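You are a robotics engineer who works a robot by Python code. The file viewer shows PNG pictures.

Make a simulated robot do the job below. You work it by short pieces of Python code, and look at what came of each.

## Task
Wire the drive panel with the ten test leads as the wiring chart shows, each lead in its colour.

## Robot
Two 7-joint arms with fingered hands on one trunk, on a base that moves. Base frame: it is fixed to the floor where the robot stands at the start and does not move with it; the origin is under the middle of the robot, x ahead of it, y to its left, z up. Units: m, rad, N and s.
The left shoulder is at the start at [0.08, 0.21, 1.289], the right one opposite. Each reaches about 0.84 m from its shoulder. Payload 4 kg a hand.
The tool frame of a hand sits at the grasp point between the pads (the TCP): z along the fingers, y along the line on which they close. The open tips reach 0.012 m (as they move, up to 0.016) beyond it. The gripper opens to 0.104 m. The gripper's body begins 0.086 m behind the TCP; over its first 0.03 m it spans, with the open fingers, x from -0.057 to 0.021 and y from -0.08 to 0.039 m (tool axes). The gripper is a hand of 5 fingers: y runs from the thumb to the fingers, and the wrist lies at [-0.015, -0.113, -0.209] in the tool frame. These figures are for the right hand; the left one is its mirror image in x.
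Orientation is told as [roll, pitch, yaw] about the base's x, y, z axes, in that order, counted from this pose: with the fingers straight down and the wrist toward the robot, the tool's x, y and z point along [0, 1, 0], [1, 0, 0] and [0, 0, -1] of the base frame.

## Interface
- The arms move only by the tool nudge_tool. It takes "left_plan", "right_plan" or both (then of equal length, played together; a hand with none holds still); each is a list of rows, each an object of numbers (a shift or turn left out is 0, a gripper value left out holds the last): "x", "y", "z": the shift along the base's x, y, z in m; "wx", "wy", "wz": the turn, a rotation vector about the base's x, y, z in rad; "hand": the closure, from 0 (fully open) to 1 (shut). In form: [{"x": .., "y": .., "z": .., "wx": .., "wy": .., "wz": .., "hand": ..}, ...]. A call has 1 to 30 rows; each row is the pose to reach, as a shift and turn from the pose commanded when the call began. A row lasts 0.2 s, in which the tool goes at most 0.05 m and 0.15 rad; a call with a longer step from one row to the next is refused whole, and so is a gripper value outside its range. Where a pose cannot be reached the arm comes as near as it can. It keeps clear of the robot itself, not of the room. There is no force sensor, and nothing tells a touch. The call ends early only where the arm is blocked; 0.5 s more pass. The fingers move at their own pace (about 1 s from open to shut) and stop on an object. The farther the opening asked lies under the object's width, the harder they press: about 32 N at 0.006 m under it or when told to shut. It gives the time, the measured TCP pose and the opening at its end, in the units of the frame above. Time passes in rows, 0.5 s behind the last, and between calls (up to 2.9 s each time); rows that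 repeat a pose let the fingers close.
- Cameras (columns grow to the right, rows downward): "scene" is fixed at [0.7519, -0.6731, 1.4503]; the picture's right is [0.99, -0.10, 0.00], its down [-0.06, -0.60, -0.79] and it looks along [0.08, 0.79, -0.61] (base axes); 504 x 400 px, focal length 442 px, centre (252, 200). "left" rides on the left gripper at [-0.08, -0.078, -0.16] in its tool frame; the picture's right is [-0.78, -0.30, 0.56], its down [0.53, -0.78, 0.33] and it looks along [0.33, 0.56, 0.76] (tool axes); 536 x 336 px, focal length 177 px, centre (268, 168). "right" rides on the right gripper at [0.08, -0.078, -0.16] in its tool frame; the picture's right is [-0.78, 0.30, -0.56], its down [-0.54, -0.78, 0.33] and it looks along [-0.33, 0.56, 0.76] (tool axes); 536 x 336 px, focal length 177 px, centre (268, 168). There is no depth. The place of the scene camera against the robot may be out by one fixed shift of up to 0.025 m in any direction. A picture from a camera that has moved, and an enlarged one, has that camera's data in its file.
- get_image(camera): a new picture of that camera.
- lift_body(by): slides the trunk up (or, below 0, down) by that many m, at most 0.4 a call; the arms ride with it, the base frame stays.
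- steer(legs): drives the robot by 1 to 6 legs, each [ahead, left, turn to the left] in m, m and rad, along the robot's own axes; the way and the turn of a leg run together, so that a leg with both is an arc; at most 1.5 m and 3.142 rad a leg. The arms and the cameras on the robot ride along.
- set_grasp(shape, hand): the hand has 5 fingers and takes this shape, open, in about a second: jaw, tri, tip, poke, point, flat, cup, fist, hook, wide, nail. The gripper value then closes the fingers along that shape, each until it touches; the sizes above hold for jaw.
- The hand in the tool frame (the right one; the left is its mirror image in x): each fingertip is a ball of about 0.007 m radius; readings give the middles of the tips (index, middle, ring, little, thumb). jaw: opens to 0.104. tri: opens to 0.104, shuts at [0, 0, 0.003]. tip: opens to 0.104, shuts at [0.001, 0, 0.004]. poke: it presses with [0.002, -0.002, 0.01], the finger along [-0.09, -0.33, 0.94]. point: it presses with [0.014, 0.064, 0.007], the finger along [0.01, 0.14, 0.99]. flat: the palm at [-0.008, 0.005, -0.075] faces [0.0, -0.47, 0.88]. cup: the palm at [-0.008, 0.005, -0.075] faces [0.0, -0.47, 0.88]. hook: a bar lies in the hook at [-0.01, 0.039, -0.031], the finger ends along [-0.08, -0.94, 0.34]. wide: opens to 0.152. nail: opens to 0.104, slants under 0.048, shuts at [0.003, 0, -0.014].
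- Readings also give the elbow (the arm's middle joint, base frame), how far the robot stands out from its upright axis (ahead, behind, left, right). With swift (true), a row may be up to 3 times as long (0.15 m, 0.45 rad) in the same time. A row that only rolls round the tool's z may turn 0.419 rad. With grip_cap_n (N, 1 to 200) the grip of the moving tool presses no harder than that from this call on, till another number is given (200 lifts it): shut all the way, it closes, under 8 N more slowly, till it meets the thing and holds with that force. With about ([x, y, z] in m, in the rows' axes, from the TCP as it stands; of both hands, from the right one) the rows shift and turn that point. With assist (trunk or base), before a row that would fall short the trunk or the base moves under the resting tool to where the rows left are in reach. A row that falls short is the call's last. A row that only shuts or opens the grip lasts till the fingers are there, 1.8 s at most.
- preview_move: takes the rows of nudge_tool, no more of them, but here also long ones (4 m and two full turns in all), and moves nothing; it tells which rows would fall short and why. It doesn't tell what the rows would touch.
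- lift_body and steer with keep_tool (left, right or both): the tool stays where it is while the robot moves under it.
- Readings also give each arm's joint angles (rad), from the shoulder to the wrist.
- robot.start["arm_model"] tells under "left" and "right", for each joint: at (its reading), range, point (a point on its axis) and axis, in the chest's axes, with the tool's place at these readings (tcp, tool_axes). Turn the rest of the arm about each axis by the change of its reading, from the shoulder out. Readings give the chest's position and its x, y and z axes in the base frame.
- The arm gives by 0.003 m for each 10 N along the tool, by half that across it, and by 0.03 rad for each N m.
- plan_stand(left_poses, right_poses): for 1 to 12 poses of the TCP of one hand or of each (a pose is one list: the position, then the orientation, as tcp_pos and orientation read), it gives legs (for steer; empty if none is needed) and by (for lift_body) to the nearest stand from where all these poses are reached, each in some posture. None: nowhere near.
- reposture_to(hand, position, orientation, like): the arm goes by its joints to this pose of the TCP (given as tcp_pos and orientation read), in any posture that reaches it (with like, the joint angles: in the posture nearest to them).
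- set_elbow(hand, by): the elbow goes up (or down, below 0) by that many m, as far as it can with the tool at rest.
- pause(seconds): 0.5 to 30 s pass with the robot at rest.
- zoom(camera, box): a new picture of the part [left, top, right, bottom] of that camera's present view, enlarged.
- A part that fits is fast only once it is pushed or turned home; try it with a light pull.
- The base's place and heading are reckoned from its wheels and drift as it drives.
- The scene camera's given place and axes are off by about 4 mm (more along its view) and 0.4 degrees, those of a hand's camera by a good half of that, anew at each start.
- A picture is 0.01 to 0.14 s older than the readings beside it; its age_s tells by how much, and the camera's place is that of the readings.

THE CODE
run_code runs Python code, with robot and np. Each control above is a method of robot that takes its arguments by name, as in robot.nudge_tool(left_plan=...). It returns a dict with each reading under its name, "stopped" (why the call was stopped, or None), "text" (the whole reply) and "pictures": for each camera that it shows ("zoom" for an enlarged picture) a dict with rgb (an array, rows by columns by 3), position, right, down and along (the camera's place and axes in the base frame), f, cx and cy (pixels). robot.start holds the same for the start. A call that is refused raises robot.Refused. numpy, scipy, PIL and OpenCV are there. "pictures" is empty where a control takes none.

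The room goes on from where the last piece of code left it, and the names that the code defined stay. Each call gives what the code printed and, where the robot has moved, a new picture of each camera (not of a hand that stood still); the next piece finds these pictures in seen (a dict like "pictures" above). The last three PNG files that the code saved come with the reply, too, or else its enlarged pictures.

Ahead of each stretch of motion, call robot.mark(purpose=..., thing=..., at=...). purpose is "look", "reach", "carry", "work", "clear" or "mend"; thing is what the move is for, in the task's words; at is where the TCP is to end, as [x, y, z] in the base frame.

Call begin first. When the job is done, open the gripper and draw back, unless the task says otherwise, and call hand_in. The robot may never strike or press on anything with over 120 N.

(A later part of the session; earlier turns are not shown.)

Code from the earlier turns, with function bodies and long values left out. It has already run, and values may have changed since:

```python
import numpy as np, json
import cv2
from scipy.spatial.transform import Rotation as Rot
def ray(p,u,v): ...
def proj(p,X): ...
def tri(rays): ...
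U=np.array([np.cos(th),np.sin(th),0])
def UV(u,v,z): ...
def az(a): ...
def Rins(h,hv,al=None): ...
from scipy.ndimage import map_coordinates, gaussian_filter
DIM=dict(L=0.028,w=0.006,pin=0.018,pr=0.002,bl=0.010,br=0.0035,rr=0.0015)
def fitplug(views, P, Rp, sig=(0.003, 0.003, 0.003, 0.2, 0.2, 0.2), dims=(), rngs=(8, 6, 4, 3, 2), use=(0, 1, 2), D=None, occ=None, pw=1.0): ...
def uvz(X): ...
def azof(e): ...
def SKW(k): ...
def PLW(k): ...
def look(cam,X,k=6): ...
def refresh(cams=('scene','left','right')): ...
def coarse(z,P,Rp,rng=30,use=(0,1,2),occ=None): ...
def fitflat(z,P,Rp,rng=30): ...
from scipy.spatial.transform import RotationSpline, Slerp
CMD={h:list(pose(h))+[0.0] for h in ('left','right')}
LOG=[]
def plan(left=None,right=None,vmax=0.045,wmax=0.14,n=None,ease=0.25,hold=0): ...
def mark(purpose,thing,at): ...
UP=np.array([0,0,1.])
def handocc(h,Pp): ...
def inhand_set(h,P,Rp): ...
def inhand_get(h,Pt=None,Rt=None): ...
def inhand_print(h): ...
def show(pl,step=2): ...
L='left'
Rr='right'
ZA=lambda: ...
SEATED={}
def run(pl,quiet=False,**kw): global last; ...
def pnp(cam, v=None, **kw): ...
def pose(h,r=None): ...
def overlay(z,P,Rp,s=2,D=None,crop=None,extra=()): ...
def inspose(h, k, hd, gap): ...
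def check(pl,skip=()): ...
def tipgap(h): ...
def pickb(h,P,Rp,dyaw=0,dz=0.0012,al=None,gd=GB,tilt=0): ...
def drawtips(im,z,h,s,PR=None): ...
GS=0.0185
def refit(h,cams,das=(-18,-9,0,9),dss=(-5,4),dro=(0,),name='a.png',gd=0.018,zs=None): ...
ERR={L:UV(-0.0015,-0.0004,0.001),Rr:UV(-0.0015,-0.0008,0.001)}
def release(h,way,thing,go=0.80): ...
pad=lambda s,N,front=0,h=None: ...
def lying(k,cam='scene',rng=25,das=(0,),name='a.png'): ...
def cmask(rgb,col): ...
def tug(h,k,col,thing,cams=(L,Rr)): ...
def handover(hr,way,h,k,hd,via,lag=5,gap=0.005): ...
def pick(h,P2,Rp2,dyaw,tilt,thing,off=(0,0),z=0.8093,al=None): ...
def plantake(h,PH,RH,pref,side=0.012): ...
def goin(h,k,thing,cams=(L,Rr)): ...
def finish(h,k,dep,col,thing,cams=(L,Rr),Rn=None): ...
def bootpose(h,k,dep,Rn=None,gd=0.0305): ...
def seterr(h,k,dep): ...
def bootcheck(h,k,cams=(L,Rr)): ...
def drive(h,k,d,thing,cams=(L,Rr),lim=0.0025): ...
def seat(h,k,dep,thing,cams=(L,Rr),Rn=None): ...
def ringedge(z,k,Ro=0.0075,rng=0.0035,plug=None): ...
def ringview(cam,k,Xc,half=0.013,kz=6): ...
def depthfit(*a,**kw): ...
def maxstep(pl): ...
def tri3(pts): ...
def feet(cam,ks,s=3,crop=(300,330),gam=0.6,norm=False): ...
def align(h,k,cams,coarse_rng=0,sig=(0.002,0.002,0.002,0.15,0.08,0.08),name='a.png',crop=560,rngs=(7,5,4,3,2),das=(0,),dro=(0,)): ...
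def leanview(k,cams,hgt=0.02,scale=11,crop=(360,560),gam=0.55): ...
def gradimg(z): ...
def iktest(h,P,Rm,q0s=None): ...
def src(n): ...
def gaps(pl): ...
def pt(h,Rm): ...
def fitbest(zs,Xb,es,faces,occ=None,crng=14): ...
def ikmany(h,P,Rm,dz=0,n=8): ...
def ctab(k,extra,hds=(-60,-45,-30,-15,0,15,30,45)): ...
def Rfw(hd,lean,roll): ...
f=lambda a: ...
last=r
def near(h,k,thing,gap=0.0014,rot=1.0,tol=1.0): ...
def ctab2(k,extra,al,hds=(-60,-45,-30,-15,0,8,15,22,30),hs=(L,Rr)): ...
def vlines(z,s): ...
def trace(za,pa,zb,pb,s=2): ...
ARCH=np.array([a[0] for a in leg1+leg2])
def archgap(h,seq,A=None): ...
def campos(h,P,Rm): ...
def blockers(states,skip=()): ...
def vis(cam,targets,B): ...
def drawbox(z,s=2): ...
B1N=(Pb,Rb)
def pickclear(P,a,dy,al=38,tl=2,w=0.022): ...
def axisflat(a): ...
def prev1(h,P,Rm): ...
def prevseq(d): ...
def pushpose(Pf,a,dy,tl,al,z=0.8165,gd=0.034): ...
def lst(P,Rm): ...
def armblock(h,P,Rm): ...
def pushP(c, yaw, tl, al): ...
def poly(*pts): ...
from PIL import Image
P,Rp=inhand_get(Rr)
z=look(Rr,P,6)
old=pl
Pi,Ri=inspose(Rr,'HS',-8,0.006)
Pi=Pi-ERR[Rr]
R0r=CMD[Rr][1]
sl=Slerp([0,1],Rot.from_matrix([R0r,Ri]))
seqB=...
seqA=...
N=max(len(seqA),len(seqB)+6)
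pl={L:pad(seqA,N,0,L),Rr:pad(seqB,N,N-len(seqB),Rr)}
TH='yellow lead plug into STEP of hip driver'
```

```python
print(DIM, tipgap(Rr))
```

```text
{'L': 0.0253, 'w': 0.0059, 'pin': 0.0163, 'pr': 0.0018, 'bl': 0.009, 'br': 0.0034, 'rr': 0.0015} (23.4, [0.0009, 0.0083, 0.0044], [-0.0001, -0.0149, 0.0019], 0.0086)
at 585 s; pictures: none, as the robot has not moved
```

```python
dep=near(Rr,'HS',TH); print(dep)
```

```text
left 1 mean off mm [0.4 0.3] score 0.74
  pnp left 0 [0. 0. 0. 0. 0. 0.] px None
right 2 mean off mm [0.6  1.55] score 0.85
  pnp right 1 [ 0.3 -0.9 -0.3 -0.   0.  -0.1] px 0.0
right uvz [ 0.7093 -0.263   0.8802] err mm [-2.  -1.1  0.7] (read [-1.5 -0.3  1.1] ) mrad [-0.  5.  4.] w 0.0086 q [ 1.34  0.55 -2.34  2.03 -0.44 -0.62 -0.2 ] elb [ 0.4  -0.64  0.96]
t 586.1 chest z 1.2081 stopped None
  rings [('right', 0.77, 0.08), ('left', 0.72, 0.53)]
right in hand: alpha 35.2 skew -6.2 roll 3.4 tip [26.9 -7.8 25.1] pinch in plug [-18.3  -0.9   2.6]
  score [0.78 0.68] tip-socket mm [1.3 0.7 1.2] tilt deg [2.  0.7]
NOT YET OVER THE HOLE
None
at 588 s; pictures: scene, right, a.png
```

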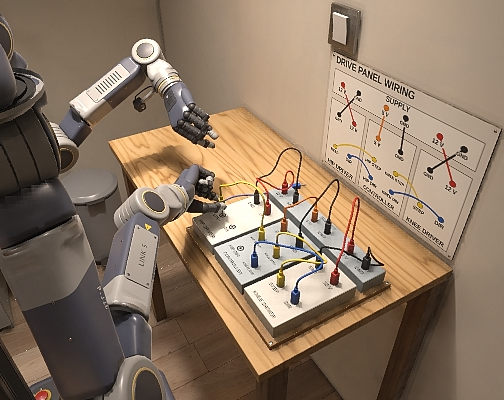

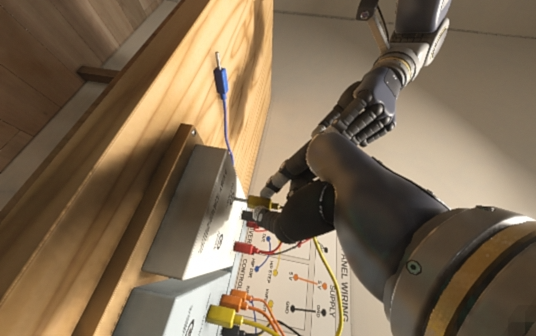

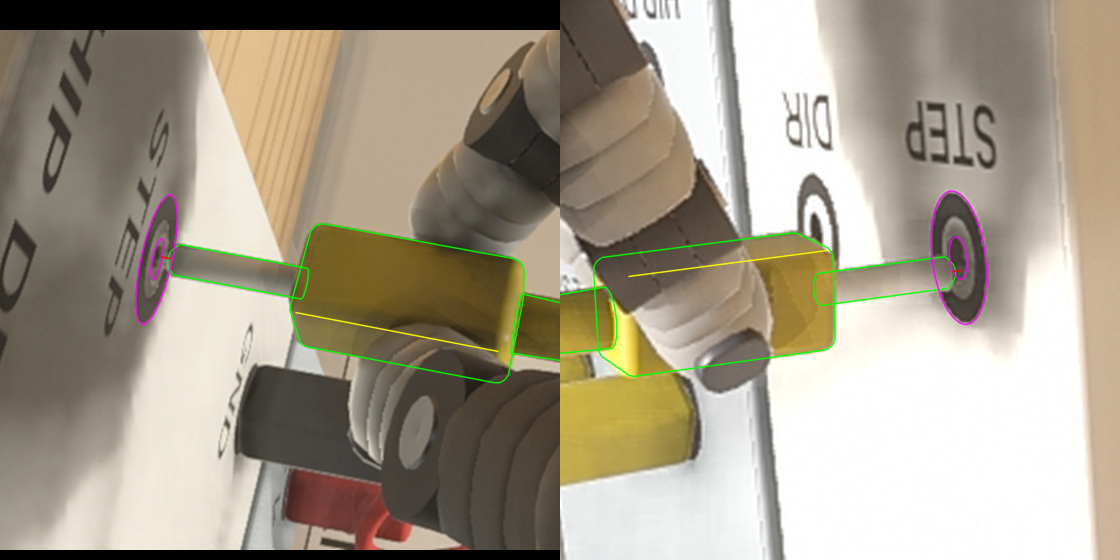

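```python
dep=near(Rr,'HS',TH,rot=0.7); print(dep)
```

```text
left 1 mean off mm [0.4 0.1] score 0.73
  pnp left 0 [0. 0. 0. 0. 0. 0.] px None
right 1 mean off mm [-3.9 -1.4] score 0.93
  pnp right 1 [ 0.4 -0.2  1.  -0.3 -0.2  0. ] px 0.0
right uvz [ 0.7072 -0.2624  0.8811] err mm [-3.7 -0.1  1.3] (read [-1.5 -0.1  1. ] ) mrad [-1. -3.  2.] w 0.0087 q [ 1.31  0.56 -2.31  2.04 -0.39 -0.65 -0.22] elb [ 0.4  -0.63  0.96]
t 589.0 chest z 1.2081 stopped None
  rings [('right', 0.68, 0.39), ('left', 0.72, 0.39)]
right in hand: alpha 35.4 skew -6.1 roll 2.8 tip [26.2 -7.5 26.4] pinch in plug [-17.1  -0.7   4.4]
  score [0.78 0.67] tip-socket mm [0.  0.9 1.9] tilt deg [1.2 0.1]
left 1 mean off mm [0.4 0.2] score 0.72
  pnp left 0 [0. 0. 0. 0. 0. 0.] px None
right 1 mean off mm [-1.1 -0.4] score 0.93
  pnp right 1 [ 0.1 -0.1  0.3 -0.1 -0.1  0. ] px 0.0
right uvz [ 0.7095 -0.264   0.8754] err mm [-1.4 -0.8  1. ] (read [-0.7 -0.9  1.5] ) mrad [ 2. -4.  2.] w 0.0087 q [ 1.32  0.56 -2.33  2.02 -0.4  -0.63 -0.21] elb [ 0.4  -0.63  0.96]
t 589.8 chest z 1.2082 stopped None
  rings [('right', 0.7, 0.08), ('left', 0.71, 0.5)]
right in hand: alpha 34.2 skew -5.4 roll 4.3 tip [27.3 -7.2 24.2] pinch in plug [-16.7  -0.8   2.6]
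  score [0.71 0.5 ] tip-socket mm [-0.1  0.  -3.4] tilt deg [0.2 1.1]
right uvz [ 0.7076 -0.2609  0.8683] err mm [-3.4  1.8  1.9] (read [-1.7  0.2  2.1] ) mrad [ 3. -4.  3.] w 0.006 q [ 1.33  0.55 -2.35  2.   -0.43 -0.61 -0.19] elb [ 0.4  -0.64  0.96]
t 591.1 chest z 1.2082 stopped None
  pnp left 0 [0. 0. 0. 0. 0. 0.] px None
  pnp right 0 [0. 0. 0. 0. 0. 0.] px None
  rings [('right', 0.64, 1.56), ('left', 0.7, 0.45)]
right in hand: alpha 35.1 skew -9.4 roll 7.2 tip [ 24.4 -10.1  25.2] pinch in plug [-16.9  -1.3   3.5]
  score [0.51 0.44] tip-socket mm [ 0.1 -0.3 -9. ] tilt deg [ 0.5 -3. ]
(21.9, [0.0012, 0.007, 0.0039], [-0.0016, -0.0147, 0.003], 0.006)
0.009038577954732278
at 591 s; pictures: scene, right, a.png
```

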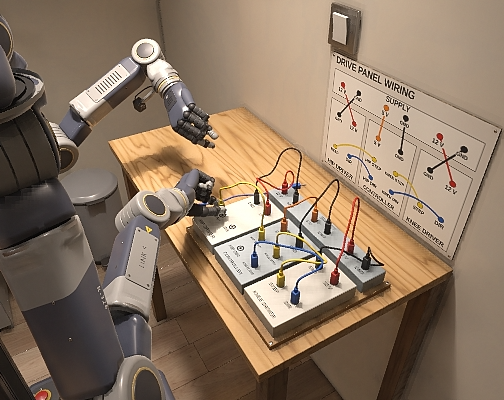

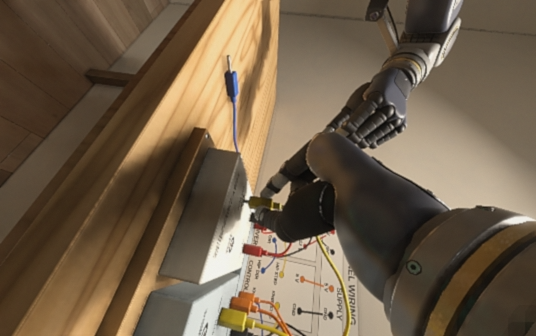

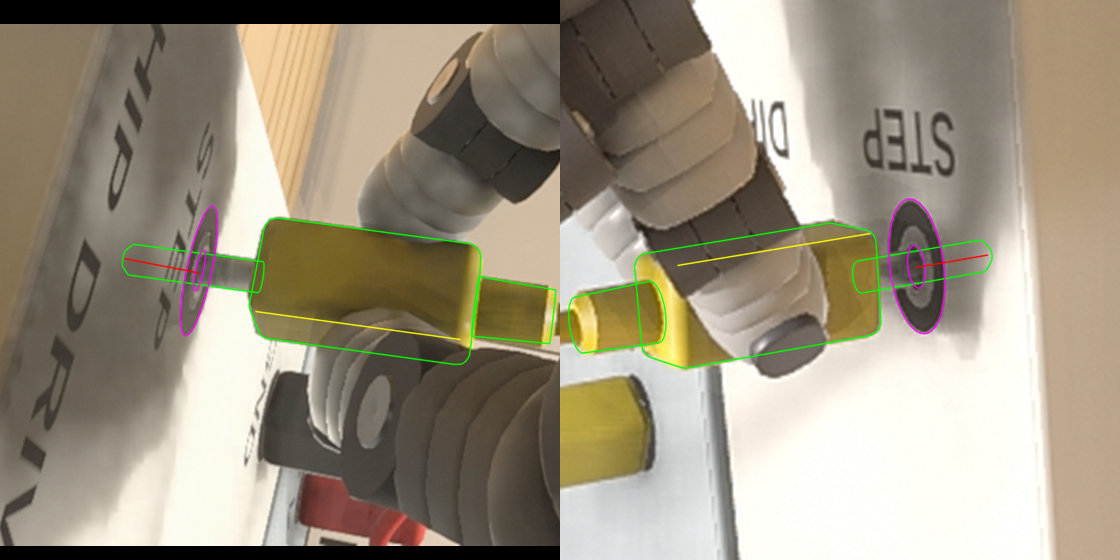

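```python
print(np.round(1000*uvz(ERR[Rr]),1))
ERR[Rr]=UV(-0.002,-0.0008,0)-UV(0,0,0)
d=finish(Rr,'HS',dep,'yellow',TH,Rn=Rins(Rr,az(-8),np.radians(38)))
```

```text
[-2.  -0.6  0.9]
  ERR [-2.4  0.2  1. ]
right uvz [ 0.7094 -0.2662  0.8818] err mm [-4.8 -0.5  0. ] (read [-1.3 -0.9  0.3] ) mrad [-0.  4.  6.] w 0.0037 q [ 1.11  0.59 -2.11  2.06 -0.14 -0.83 -0.37] elb [ 0.44 -0.63  0.97]
t 595.0 chest z 1.2081 stopped None
left 2 mean off mm [0.4 0.3] score 0.84
  pnp left 1 [-0.4 -0.2  0.  -0.1  0.1 -0.4] px 0.0
right 2 mean off mm [-4.2  -1.65] score 0.95
  pnp right 2 [ 2.   0.9  1.   1.3 -0.1  0. ] px 0.03
(17.2, [0.0012, 0.007, 0.0039], [0.0003, -0.0101, 0.0025], 0.0037)
  depth mm 9.3 lateral [-0. -0.] tilt [ 0.1 -0.5] face az 1 score 0.84
right in hand: alpha 38.4 skew -0.6 roll 8.5 tip [37.9 -1.6 32.8] pinch in plug [-31.2  -0.4  -0.2]
  boot grip: gap 17.2 fore/aft mm -0.0 up mm -0.2
right uvz [ 0.7091 -0.2644  0.8702] err mm [-5.1  2.5  5.9] (read [-3.2  0.8  6.1] ) mrad [ 8. -4.  7.] w 0.0056 q [ 1.14  0.59 -2.17  2.03 -0.2  -0.78 -0.34] elb [ 0.43 -0.63  0.97]
t 596.7 chest z 1.2083 stopped None
  pnp left 0 [0. 0. 0. 0. 0. 0.] px None
right 2 mean off mm [-1.35  0.45] score 0.96
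  pnp right 2 [ 1.1 -0.5  0.1  0.3 -0.   0. ] px 0.01
  depth mm 16.0 lateral [ 0.2 -0.1] tilt [-0.5 -0.7] face az 2 score 0.83
right in hand: alpha 37.3 skew -1.1 roll 9.2 tip [32.4 -2.5 30.3] pinch in plug [-27.5   1.1  -0.9]
(18.9, [0.001, 0.0083, 0.0038], [-0.0045, -0.0097, 0.002], 0.0056)
right uvz [ 0.7105 -0.2648  0.8728] err mm [-3.7  2.1  0. ] (read [-1.6  0.7  0. ] ) mrad [-1.  3.  8.] w 0.0039 q [ 1.12  0.6  -2.14  2.04 -0.16 -0.8  -0.35] elb [ 0.43 -0.64  0.97]
t 597.5 chest z 1.2067 stopped None
  pnp left 0 [0. 0. 0. 0. 0. 0.] px None
right 2 mean off mm [-0.1   1.05] score 0.96
  pnp right 2 [ 0.5 -1.  -0.1  0.5  0.1 -0.2] px 0.01
  depth mm 15.9 lateral [ 0.4 -0.3] tilt [-1.1  0.2] face az 1 score 0.45
right in hand: alpha 37.1 skew 0.0 roll 8.5 tip [34.4 -1.7 31.5] pinch in plug [-28.7   1.   -0.9]
(21.0, [0.0011, 0.0093, 0.0056], [-0.0029, -0.0109, 0.0015], 0.0039)
HELD
at 597 s; pictures: scene, right, a.png
```

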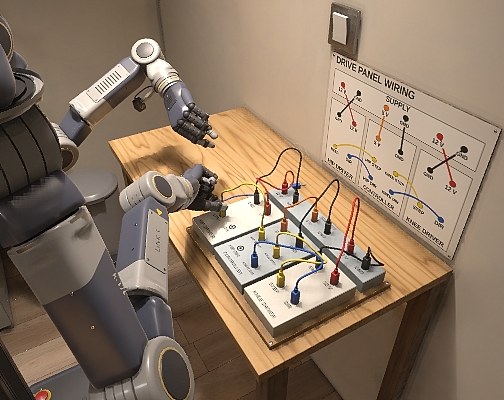

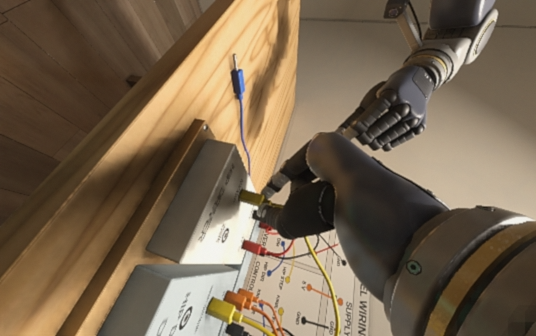

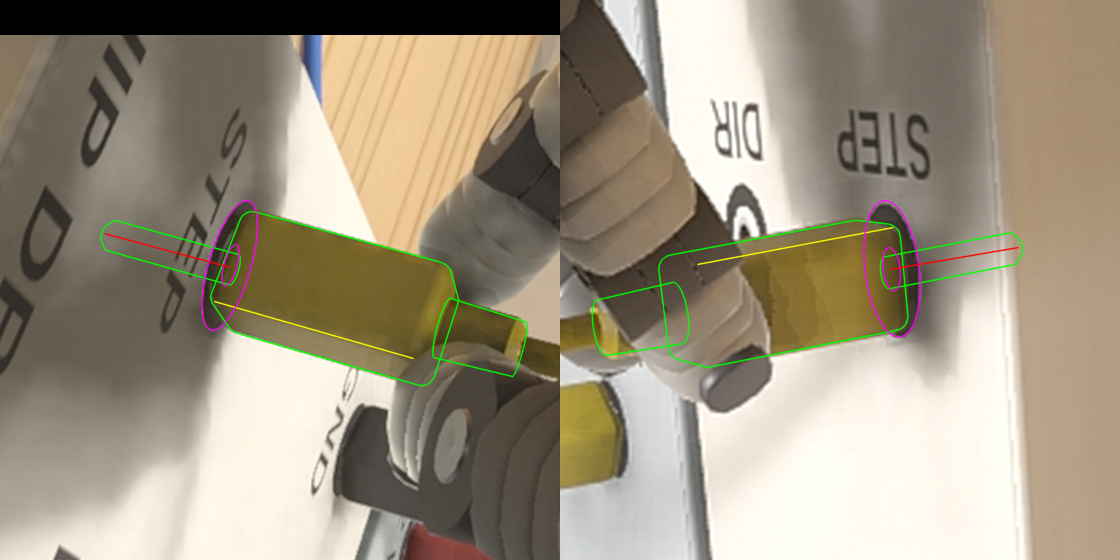

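```python
a=feet(Rr,['HS','CHS','H12'],norm=True); b=feet(L,['HS','H12','HG'],norm=True)
Image.fromarray(np.vstack([a,b])).save('b.png')
print(B1N, PLW('b1n')[0], uvz(PLW('b1n')[0]))
PBn=lying('b1n',cam=L,name='a.png')
PBn2=lying('b1n',cam=Rr,name='c.png')
print(SEATED)
```

```text
(array([0.65324224, 0.12777043, 0.80567756]), array([[-9.81409383e-01,  1.91926087e-01,  5.15647828e-06],
       [-1.91926087e-01, -9.81409383e-01,  2.20745002e-05],
       [ 9.29728862e-06,  2.06744589e-05,  1.00000000e+00]])) [0.64880052 0.12579509 0.80567759] [ 0.6437 -0.1497  0.8057]
b1n [ 0.6498 -0.1474  0.8057] az 165.3 moved mm [6.1 2.3] score 0.66
b1n [ 0.6484 -0.1487  0.8057] az 166.7 moved mm [4.7 1.1] score 0.83
{'SGc': 'black', 'KG': 'black', 'S12c': 'red', 'K12': 'red', 'CKS': 'yellow', 'KS': 'yellow', 'CKD': 'blue', 'KD': 'blue', 'CG': 'black', 'SGb': 'black', 'C5': 'orange', 'S5': 'orange', 'SGa': 'black', 'HG': 'black', 'H12': 'red', 'S12a': 'red', 'CHS': 'yellow', 'HS': 'yellow'}
at 597 s; pictures: b.png, a.png, c.png
```

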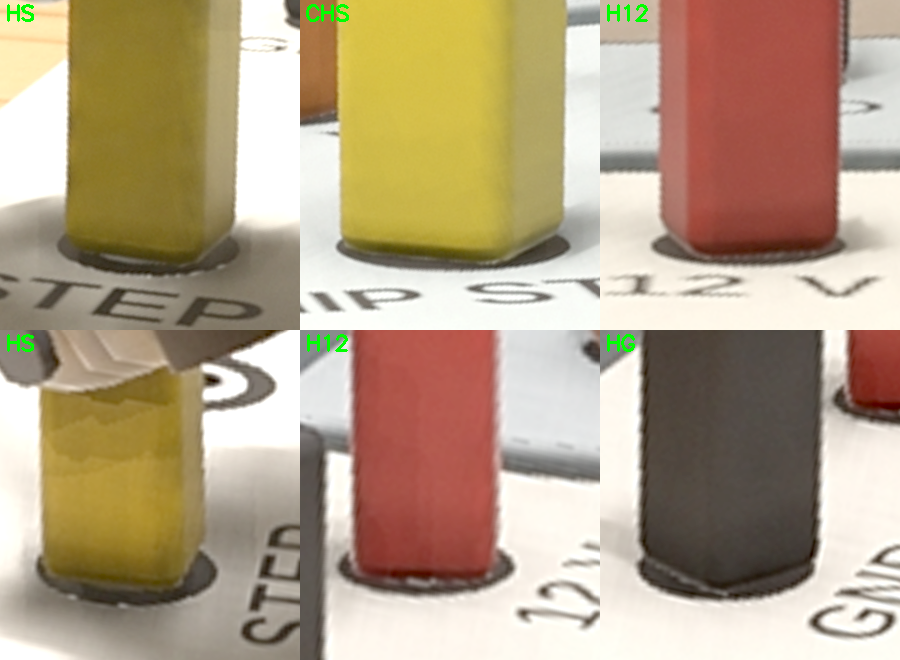

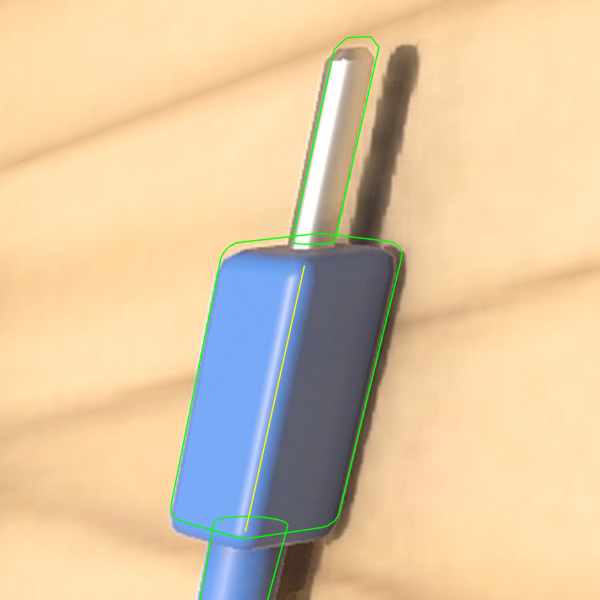

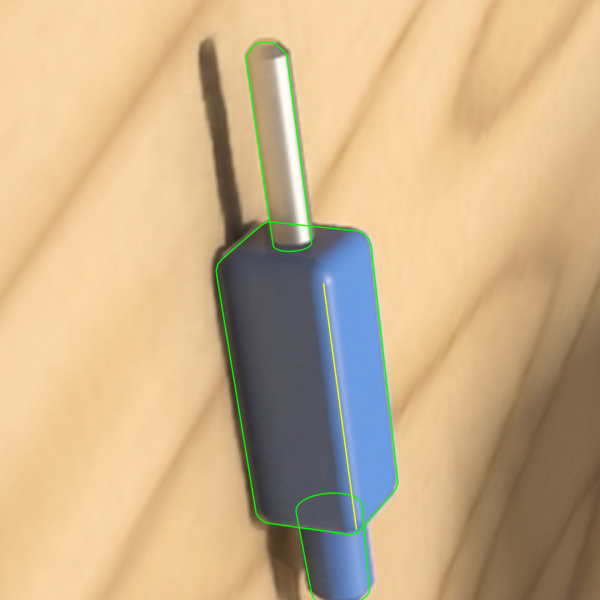

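```python
import linecache
ks=[k for k in linecache.cache if not k.endswith('.py') or 'piece' in k or 'code' in k]
print(len(ks), ks[-5:], refit.__code__.co_filename)
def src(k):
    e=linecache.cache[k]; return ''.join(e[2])
hits=[k for k in ks if len(linecache.cache[k])>2 and ('pick(' in src(k) or 'findhang(' in src(k))]
print(hits[-14:])
```

```text
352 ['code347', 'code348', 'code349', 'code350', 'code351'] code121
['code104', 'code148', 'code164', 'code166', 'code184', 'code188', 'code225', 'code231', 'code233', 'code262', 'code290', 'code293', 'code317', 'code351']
at 597 s; pictures: none, as the robot has not moved
```

```python
H=(-45,-30,-20,-10,0,10,20,30)
print('CHD first'); ctab2('CHD',[],36,H); ctab2('HD',['CHD'],36,H)
print('HD first'); ctab2('HD',[],36,H); ctab2('CHD',['HD'],36,H)
refresh(); X=UV(0.74,-0.32,0.92)
z1=look('scene',X,5); z2=look(L,X,4); z3=look(Rr,X,2)
for n_,z in zip('abc',(z1,z2,z3)): Image.fromarray((255*(cv2.resize(z['rgb'],None,fx=2,fy=2,interpolation=cv2.INTER_CUBIC)/255.)**0.8).astype(np.uint8)).save(n_+'.png')
```

```text
CHD first
  CHD l 36 -45:23(CHS,thumb tip) -30:24(CKD,index tip) -20:20(CKD,index tip) -10:15(CKD,index mid) 0:10(CKD,index mid) 10:7(CKD,index mid) 20:5(CKD,index mid) 30:1(CKD,index mid)
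  CHD r 36 -45:22(CHS,index tip) -30:24(blocks,index mid) -20:24(CKD,thumb tip) -10:21(CKD,thumb tip) 0:16(CKD,thumb pro) 10:12(CKD,thumb pro) 20:9(CKD,thumb pro) 30:4(CKD,thumb pro)
  HD l 36 -45:-3(HS,thumb pro) -30:-3(HS,thumb pro) -20:-0(HS,thumb pro) -10:4(HS,thumb pro) 0:8(HS,thumb tip) 10:12(HS,thumb tip) 20:9(CHD,index mid) 30:7(CHD,index mid)
  HD r 36 -45:-1(HS,index mid) -30:-6(HS,index mid) -20:-3(HS,index mid) -10:-0(HS,index mid) 0:3(HS,index mid) 10:7(HS,index tip) 20:11(HS,index tip) 30:8(CHD,thenar)
HD first
  HD l 36 -45:-3(HS,thumb pro) -30:-3(HS,thumb pro) -20:-0(HS,thumb pro) -10:4(HS,thumb pro) 0:8(HS,thumb tip) 10:12(HS,thumb tip) 20:14(HS,thumb tip) 30:16(HS,thumb tip)
  HD r 36 -45:-1(HS,index mid) -30:-6(HS,index mid) -20:-3(HS,index mid) -10:-0(HS,index mid) 0:3(HS,index mid) 10:7(HS,index tip) 20:11(HS,index tip) 30:14(HS,index tip)
  CHD l 36 -45:13(HD,thumb pro) -30:20(HD,thumb pro) -20:20(CKD,index tip) -10:15(CKD,index mid) 0:10(CKD,index mid) 10:7(CKD,index mid) 20:5(CKD,index mid) 30:1(CKD,index mid)
  CHD r 36 -45:10(HD,index mid) -30:16(HD,index mid) -20:19(HD,index mid) -10:21(CKD,thumb tip) 0:16(CKD,thumb pro) 10:12(CKD,thumb pro) 20:9(CKD,thumb pro) 30:4(CKD,thumb pro)
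at 597 s; pictures: a.png, b.png, c.png
```

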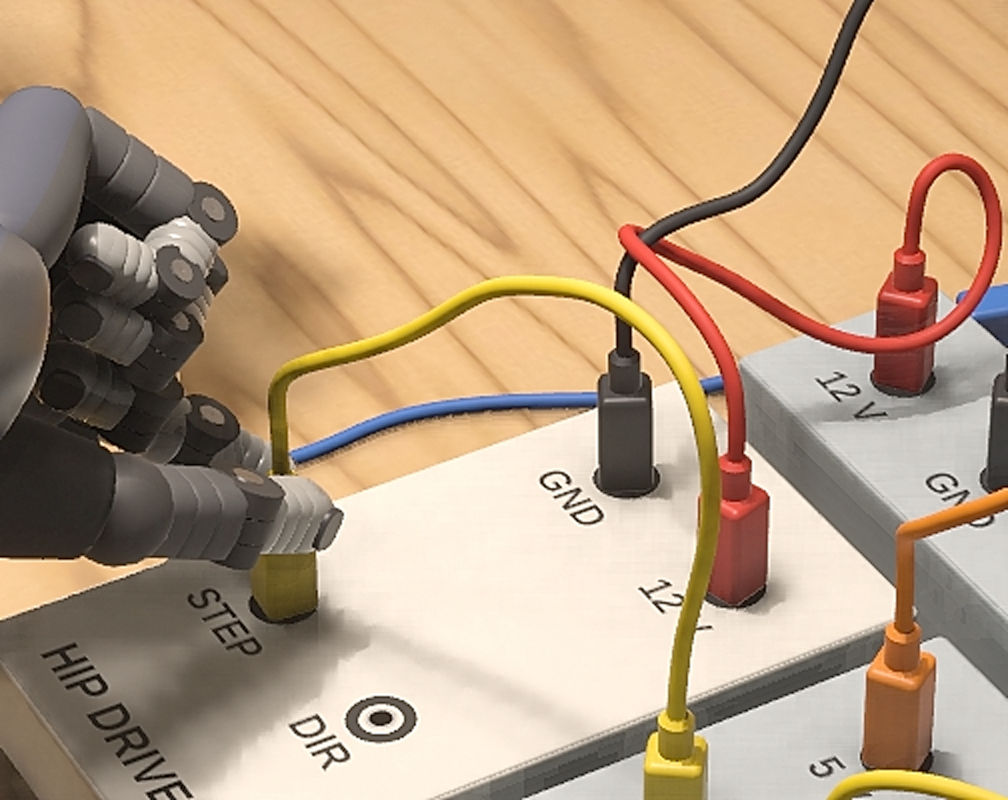

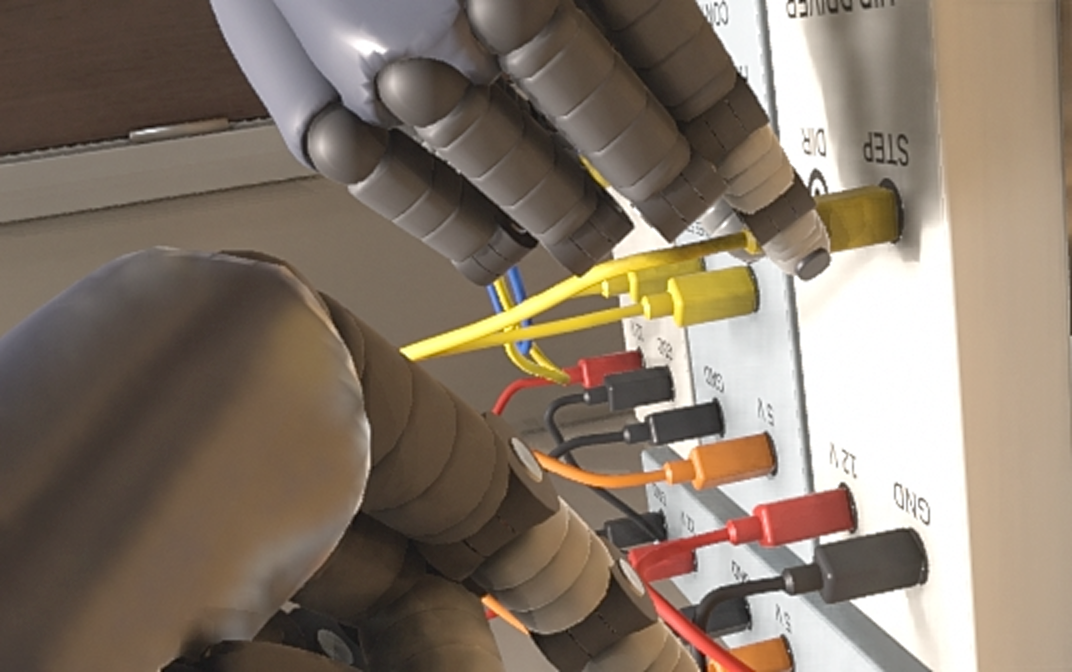

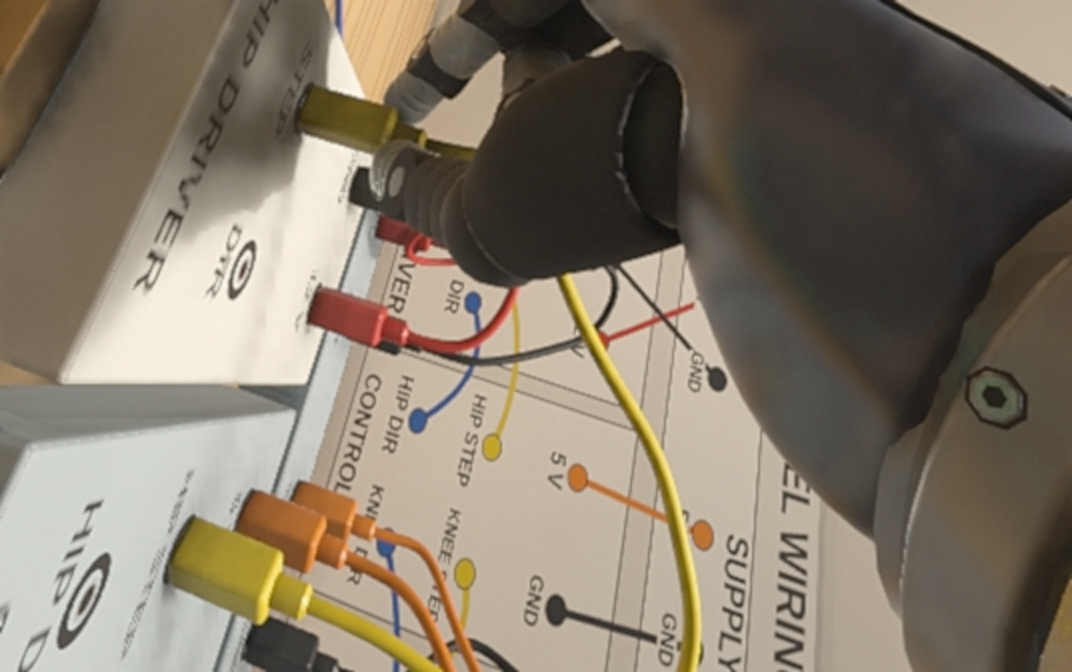

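```python
pts=np.array([(278,470),(278,420),(282,380),(350,348),(450,305),(530,285),(620,305),(690,380),(712,500),(690,620),(678,710)])/2.
A0=SKW('HS')+UP*0.035; B0=SKW('CHS')+UP*0.035; ax=(B0-A0)/np.linalg.norm(B0-A0); fw=np.cross(UP,ax); fw*=np.sign(fw@U)
best=None
ml=gaussian_filter(cmask(z2['rgb'],'yellow'),2); mr=gaussian_filter(cmask(z3['rgb'],'yellow'),2)
for ph in range(-20,40,1):
    n=np.cos(np.radians(ph))*fw-np.sin(np.radians(ph))*UP; Q=[]
    for p in pts:
        o,d=ray(z1,*p); Q.append(o+d*((A0-o)@n)/(d@n))
    Q=np.array(Q); Qd=np.concatenate([np.linspace(Q[i],Q[i+1],6) for i in range(len(Q)-1)])
    s=sum(map_coordinates(m,[proj(z,Qd)[:,1],proj(z,Qd)[:,0]],order=1).mean() for m,z in ((ml,z2),(mr,z3)))
    if best is None or s>best[0]: best=(s,ph,Q,Qd)
print(best[:2]); print(np.array([uvz(q) for q in best[2]]).round(3)); YARCH=best[3]
print('length',np.linalg.norm(np.diff(best[2],axis=0),axis=1).sum())
im=np.ascontiguousarray(z3['rgb'].copy()); im2=np.ascontiguousarray(z2['rgb'].copy())
for q in proj(z3,YARCH): cv2.circle(im,(int(q[0]),int(q[1])),1,(255,0,255),-1)
for q in proj(z2,YARCH): cv2.circle(im2,(int(q[0]),int(q[1])),1,(255,0,255),-1)
Image.fromarray(np.hstack([im,im2])).save('a.png')
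print(np.array([uvz(a) for a in ARCH]).round(3))
```

```text
(np.float32(0.6678114), 3)
[[ 0.714 -0.268  0.878]
 [ 0.715 -0.268  0.891]
 [ 0.716 -0.27   0.902]
 [ 0.722 -0.288  0.919]
 [ 0.731 -0.314  0.943]
 [ 0.738 -0.334  0.957]
 [ 0.745 -0.356  0.964]
 [ 0.75  -0.374  0.956]
 [ 0.751 -0.381  0.932]
 [ 0.748 -0.378  0.902]
 [ 0.747 -0.376  0.878]]
length 0.23412962165226375
[[ 0.872 -0.312  0.878]
 [ 0.877 -0.304  0.905]
 [ 0.886 -0.286  0.924]
 [ 0.89  -0.267  0.938]
 [ 0.886 -0.25   0.946]
 [ 0.876 -0.24   0.948]
 [ 0.862 -0.232  0.942]
 [ 0.844 -0.235  0.929]
 [ 0.824 -0.24   0.915]
 [ 0.804 -0.258  0.907]]
at 597 s; pictures: a.png
```

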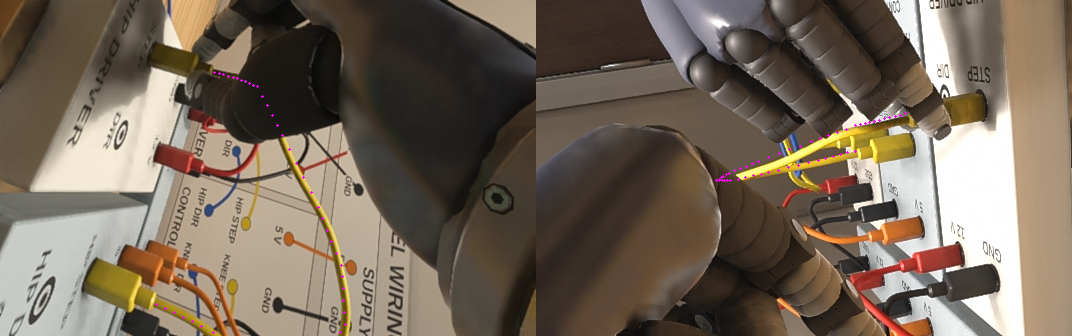

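```python
P,Rp=PBn2; A38=np.radians(38)
Pg,Rg=pickb(L,P,Rp,0,gd=GS,tilt=-2,al=A38); print(uvz(Pg),GS)
Ppre=Pg+UP*0.035
sl=Slerp([0,1],Rot.from_matrix([CMD[L][1],Rg]))
seqL=plan(left=[(UV(0.725,-0.105,0.93),sl(0.45).as_matrix(),0.77),(UV(0.678,-0.135,0.885),sl(0.88).as_matrix(),0.76),(Ppre,Rg,0.76)],vmax=0.04,wmax=0.145)[L]
seqR=release(Rr,[(UV(0.675,-0.275,0.915),Rfw(-3,52,90),0.76),(UV(0.655,-0.325,0.94),Rfw(10,52,90),0.72)],'')
N=max(len(seqL),len(seqR)); print(len(seqL),len(seqR))
pl={L:pad(seqL,N,0,L),Rr:pad(seqR,N,0,Rr)}
print(gaps(pl)); check(pl,skip=('HS',)); print(archgap(Rr,pl[Rr],YARCH)); print(archgap(L,pl[L])); show({L:pl[L]},3)
lift=[(Pg+UP*0.028+U*0.006,Rg),(UV(0.735,-0.135,0.872),Slerp([0,1],Rot.from_matrix([Rg,Rfw(-8,52,-100)]))(0.4).as_matrix()),(UV(0.82,-0.11,0.91),Slerp([0,1],Rot.from_matrix([Rg,Rfw(-8,52,-100)]))(0.8).as_matrix()),(UV(0.89,-0.105,0.955),Rfw(-3,52,-107)),(UV(0.90,-0.115,1.05),Rfw(0,52,-108)),(UV(0.865,-0.10,1.115),Rfw(0,52,-108)),(UV(0.78,-0.07,1.115),Rfw(0,52,-108))]
print(prevseq({L:[(a[0],a[1],0.76) for a in [(Ppre,Rg),(Pg,Rg)]+lift]}))
```

```text
[ 0.6689 -0.1536  0.8086] 0.0185
14 7
[0.084 0.087 0.088 0.097 0.115 0.141 0.152 0.144 0.134 0.122 0.112 0.107
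 0.107 0.107]
left min margin 0.24 max err 0.0 max dq 0.16
right min margin 0.22 max err 0.0 max dq 0.24
hand gap 0.084
left tightest ((42.1, 'table', 'little mid'), 13)
right tightest ((19.8, 'blocks', 'thumb tip'), 0)
tcp dist [0.166 0.169 0.192 0.229 0.216 0.201 0.197]
left max step 0.026 0.144
right max step 0.031 0.109
['every row is in reach']
[10, 10, 11, 27, 44, 60, 65, 65, 65, 65, 65, 65, 65, 65]
[115, 121, 129, 137, 143, 140, 134, 127, 119, 110, 95, 81, 76, 76]
left min margin 0.24 max err 0.0 max dq 0.16
   [ 0.764 -0.124  0.94 ] [ 0.84  0.47 -0.7   1.68  1.37 -1.68 -2.22  0.    0.33]
   [ 0.745 -0.109  0.937] [ 0.92  0.71 -0.95  1.66  1.46 -1.68 -1.81  0.    0.32]
   [ 0.72  -0.106  0.928] [ 0.88  0.97 -1.19  1.54  1.64 -1.68 -1.43  0.    0.33]
   [ 0.689 -0.124  0.903] [ 0.72  1.07 -1.35  1.36  1.77 -1.71 -1.14  0.    0.3 ]
   [ 0.67  -0.152  0.847] [ 0.49  1.   -1.4   1.04  1.79 -1.76 -1.02  0.    0.25]
   [ 0.669 -0.154  0.844] [ 0.48  0.99 -1.38  1.02  1.77 -1.77 -1.02  0.    0.24]
['every row is in reach']
at 597 s; pictures: scene
```

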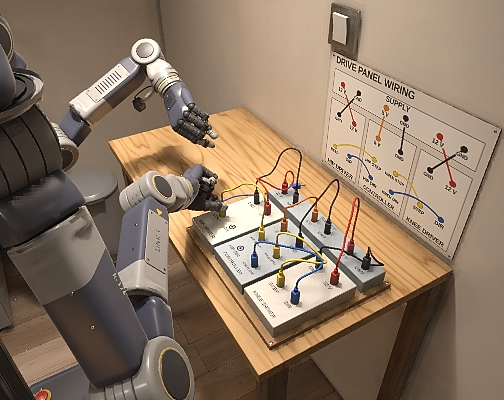

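```python
mark('reach','blue lead',Ppre)
ok=run(pl)
pnp(L); pnp(Rr)
zl=look(L,P,5); P2,Rp2,e,sc=fitflat(zl,P,Rp,25); print(uvz(P2),azof(Rp2[:,0]),e,sc)
zr=look(Rr,P,6); P3,Rp3,e3,sc3=fitflat(zr,P,Rp,25); print(uvz(P3),azof(Rp3[:,0]),e3,sc3)
Image.fromarray(np.hstack([drawtips(overlay(zl,P2,Rp2,s=1.5),zl,L,1.5),overlay(zr,P3,Rp3,s=1.5)])).save('a.png'); print(tipgap(L))
```

```text
left uvz [ 0.669  -0.1535  0.8462] err mm [0.1 0.1 2.6] (read [-2.3 -0.7  1.3] ) mrad [-2.  1.  1.] w 0.0236 q [ 0.48  0.92 -1.27  1.05  1.67 -1.83 -0.99] elb [0.57 0.08 1.03]
right uvz [ 0.6524 -0.3247  0.9407] err mm [-2.6  0.3  0.7] (read [ 1.  -0.5  0.4] ) mrad [-2. -1.  4.] w 0.0308 q [ 1.31  1.22 -2.21  2.35  0.29 -0.44 -0.46] elb [ 0.43 -0.75  1.12]
t 601.4 chest z 1.2088 stopped None
left 1 mean off mm [0.8 2.4] score 0.96
  pnp left 1 [-1.1 -0.9  0.8 -0.5 -0.2 -1.1] px 0.01
right 2 mean off mm [-1.55 -0.35] score 0.97
  pnp right 2 [ 1.  -0.2  0.4  0.3 -0.4 -0.5] px 0.02
[ 0.6492 -0.1471  0.8057] 165.04994521367794 0.3152668645313368 5.986912710773022
[ 0.6489 -0.1486  0.8057] 167.59552393978842 0.3465585231071688 9.072371755069378
(38.4, [-0.0003, 0.0186, 0.0038], [0.0, -0.0198, 0.0034], 0.0236)
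at 601 s; pictures: scene, right, left, a.png
```

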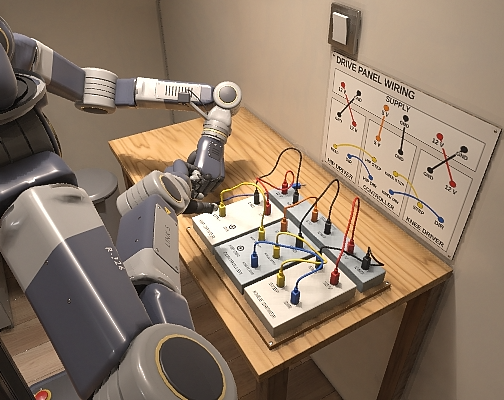

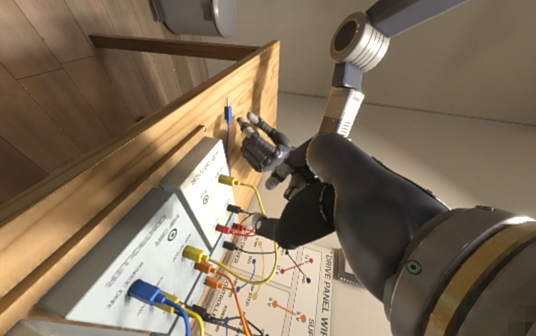

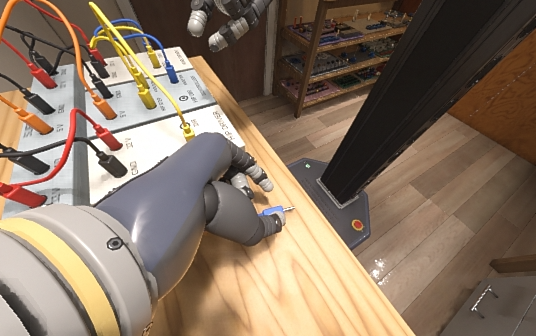

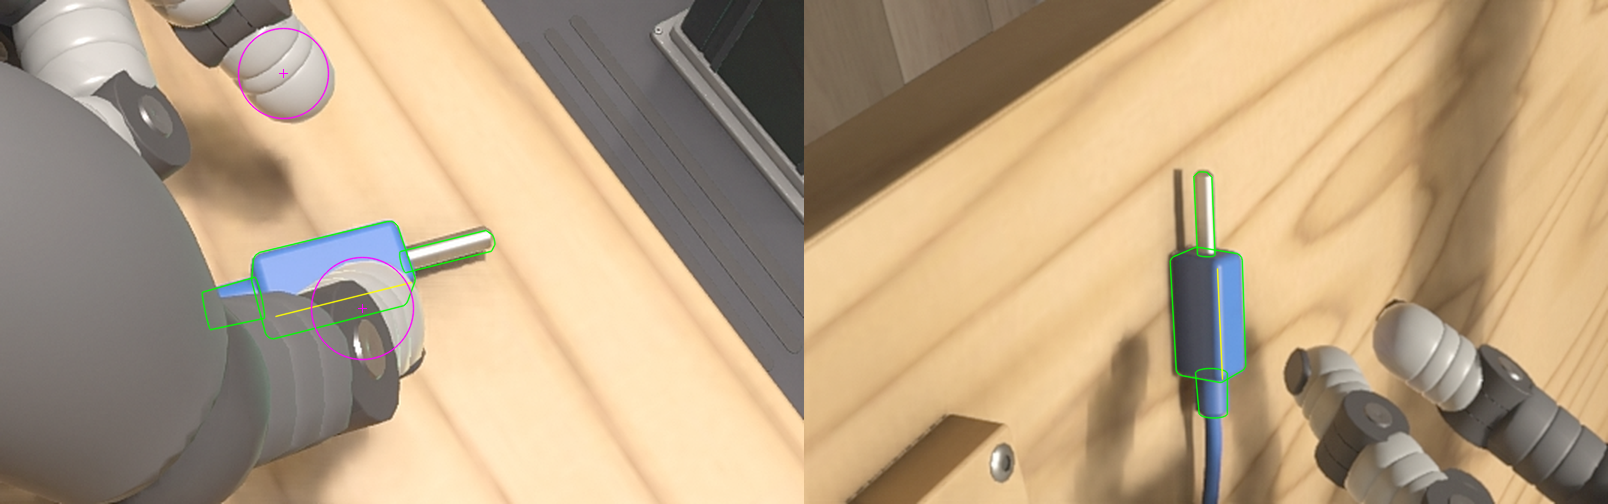

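```python
Pm=P2*0.6+P3*0.4; Rm_=Rot.from_euler('z',np.radians(1.4)).as_matrix()@Rp2
pick(L,Pm,Rm_,0,-2,'blue lead',al=A38,z=0.8086)
pnp(Rr)
zr=look(Rr,P,6); Image.fromarray(overlay(zr,*inhand_get(L),s=2.5,crop=600)).save('b.png')
```

```text
left uvz [ 0.671  -0.1551  0.8134] err mm [ 0.5 -2.6  4.8] (read [-0.7 -2.3  3.6] ) mrad [-11.  -1.  -1.] w 0.0054 q [ 0.44  0.9  -1.29  0.93  1.65 -1.78 -1.1 ] elb [0.57 0.07 1.02]
t 603.8 chest z 1.2096 stopped None
(21.6, [-0.0008, 0.0116, 0.0045], [-0.0017, -0.0099, 0.0032], 0.0054)
  scores [0.82, 0.67, 0.5]
left in hand: alpha 40.4 skew -0.4 roll 0.3 tip [-25.5  -0.7  27.1] pinch in plug [-17.3   1.3   2. ]
right 2 mean off mm [-1.35 -0.3 ] score 0.96
  pnp right 2 [ 0.4 -0.7  0.7 -0.1 -0.4  0.1] px 0.01
at 604 s; pictures: scene, left, a.png, b.png
```

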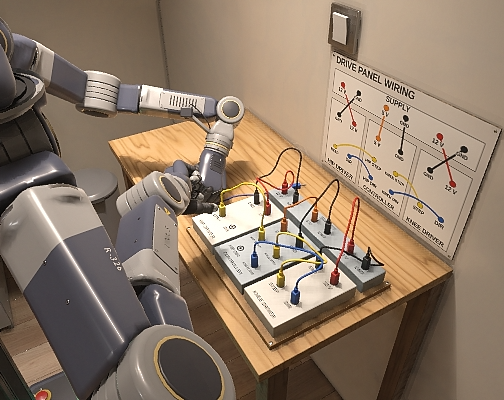

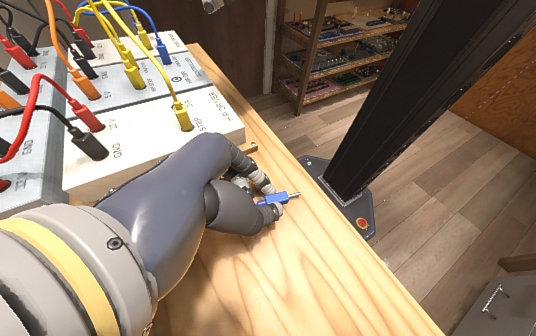

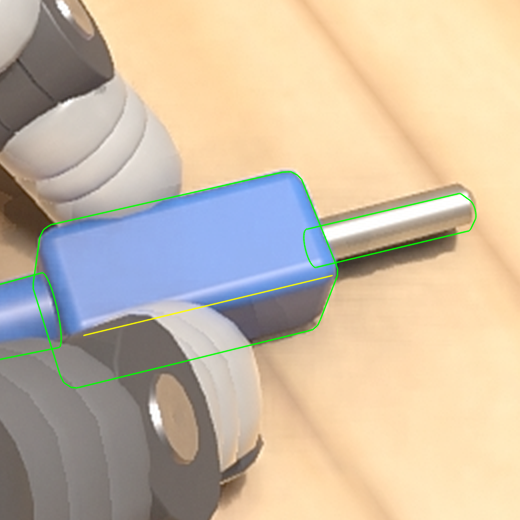

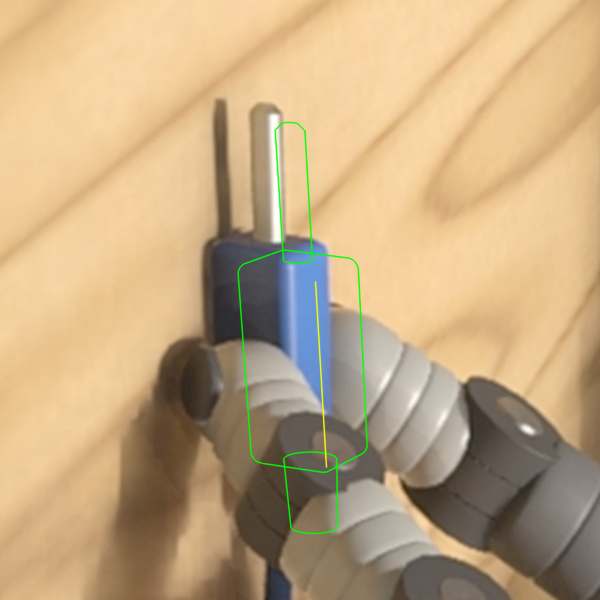

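```python
zl=look(L,P,6); zr=look(Rr,P,6)
Pa,Ra=inhand_get(L); occ=handocc(L,Pa)
rs=[]
for z in (zl,zr):
    d,sc=coarse(z,Pa,Ra,25,occ=occ); q=proj(z,Pa)+d; rs.append(ray(z,q[0],q[1]))
Pa,er=tri(rs); print(er)
Pa,Ra,_,e=fitplug([zl,zr],Pa,Ra,sig=(0.002,0.002,0.002,0.15,0.08,0.08),rngs=(7,5,3,2),occ=occ,pw=1.5)
inhand_set(L,Pa,Ra); inhand_print(L); print(uvz(Pa),uvz(Ra[:,0]),e)
Pt,Rt=pose(L); ft=np.array(last[L+'_fingertips'])
for i in (0,4): print(i,uvz(Pt+Rt@ft[i]), np.round(1000*Ra.T@(Pt+Rt@ft[i]-Pa),1))
Image.fromarray(np.hstack([drawtips(overlay(zl,Pa,Ra,s=1.5),zl,L,1.5),drawtips(overlay(zr,Pa,Ra,s=1.5),zr,L,1.5)])).save('a.png')
```

```text
[np.float64(0.0005544513307825752), np.float64(0.0005544513307826528)]
left in hand: alpha 38.4 skew -1.5 roll 2.3 tip [-24.8   0.4  30.1] pinch in plug [-18.4  -0.7   5.9]
[ 0.6497 -0.1506  0.8051] [-0.9653  0.2612 -0.0061] 0.4126498454170107
0 [ 0.665  -0.1655  0.8101] [-18.7  10.    5.5]
4 [ 0.6701 -0.1446  0.8122] [-18.2 -11.5   6.2]
at 604 s; pictures: a.png
```

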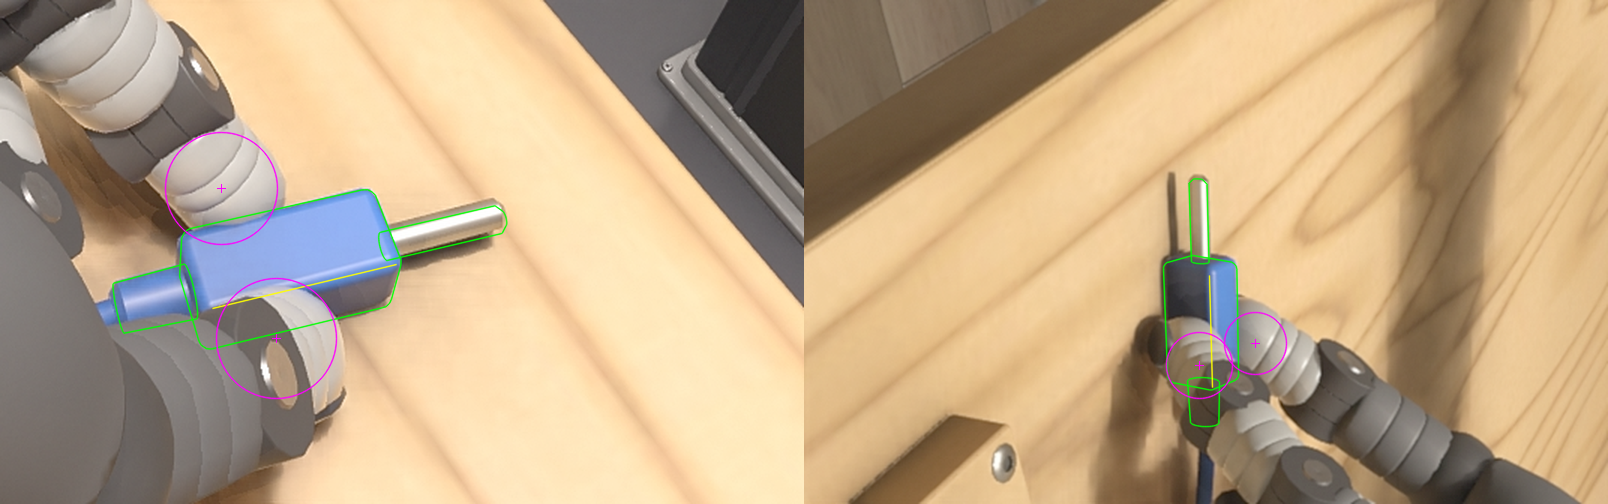

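```python
for i,(c,r) in enumerate(LOG):
    for h in (L,Rr):
        if c[h][0][2]<0.8125 and c[h][2]>0.99 and (i==0 or not np.allclose(LOG[i-1][0][h][0],c[h][0]) or LOG[i-1][0][h][2]<0.99):
            ft=np.array(r[h+'_fingertips']); Pr=np.array(r[h+'_tcp_pos'])
            nxt=LOG[i+1][1] if i+1<len(LOG) else r; f2=np.array(nxt[h+'_fingertips'])
            print(i,h,round(r.get('time',0) or 0),uvz(c[h][0]).round(4),'read err',np.round(1000*uvz(Pr-c[h][0]),1),'gap',round(1000*np.linalg.norm(ft[0]-ft[4]),1),ft[0],ft[4],'next gap',round(1000*np.linalg.norm(f2[0]-f2[4]),1))
zr=look(Rr,Pa-Ra[:,0]*0.018,6); c=proj(zr,Pa-Ra[:,0]*0.018).astype(int); im=zr['rgb'][max(c[1]-90,0):c[1]+90,c[0]-100:c[0]+130]
Image.fromarray((255*(cv2.resize(im,None,fx=5,fy=5,interpolation=cv2.INTER_CUBIC)/255.)**0.7).astype(np.uint8)).save('a.png')
```

```text
2 left 0 [0.963  0.0866 0.81  ] read err [ 0.1 -1.1  2.8] gap 26.2 [-0.0014  0.0112  0.0048] [-0.0017 -0.015   0.0048] next gap 21.8
7 right 0 [ 0.9042 -0.1683  0.8085] read err [ 0.3 -0.2  3.3] gap 34.3 [0.0008 0.0165 0.0048] [ 0.0015 -0.0178  0.0036] next gap 17.3
49 right 0 [ 1.0079 -0.1961  0.8092] read err [-0.5  0.4  2.4] gap 16.6 [0.0015 0.0057 0.0044] [ 0.0018 -0.0109  0.0032] next gap 8.0
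76 right 0 [ 0.941  -0.2781  0.8095] read err [ 1.1 -0.2  3. ] gap 22.8 [0.0012 0.012  0.0036] [-0.0001 -0.0108  0.003 ] next gap 24.4
96 right 0 [ 0.9884 -0.2633  0.8093] read err [-0.2 -2.4  3. ] gap 22.1 [0.0005 0.011  0.0045] [-0.0007 -0.011   0.003 ] next gap 23.7
117 left 0 [0.9742 0.16   0.8093] read err [-0.  -2.   2.5] gap 22.5 [-0.0008  0.0092  0.0044] [-0.001  -0.0132  0.0026] next gap 20.1
143 right 0 [0.6851 0.0263 0.8093] read err [1.4 1.5 2.4] gap 22.8 [0.0012 0.0126 0.0029] [-0.0002 -0.0102  0.003 ] next gap 18.7
166 left 0 [0.9512 0.212  0.8088] read err [1.1 1.7 2.6] gap 21.6 [-0.0011  0.011   0.004 ] [ 0.     -0.0105  0.003 ] next gap 21.9
191 left 0 [ 0.9653 -0.0985  0.8088] read err [-0.4  1.2  3.1] gap 22.9 [-0.0013  0.0112  0.0043] [ 0.0001 -0.0116  0.0037] next gap 22.9
213 right 0 [ 0.6218 -0.1886  0.8093] read err [-0.5 -0.4  0.8] gap 23.3 [0.0017 0.0063 0.0045] [-0.0004 -0.0169  0.003 ] next gap 22.9
234 left 0 [ 0.6705 -0.1525  0.8086] read err [-0.7 -2.3  3.6] gap 21.6 [-0.0008  0.0116  0.0045] [-0.0017 -0.0099  0.0032] next gap 21.6
at 604 s; pictures: a.png
```

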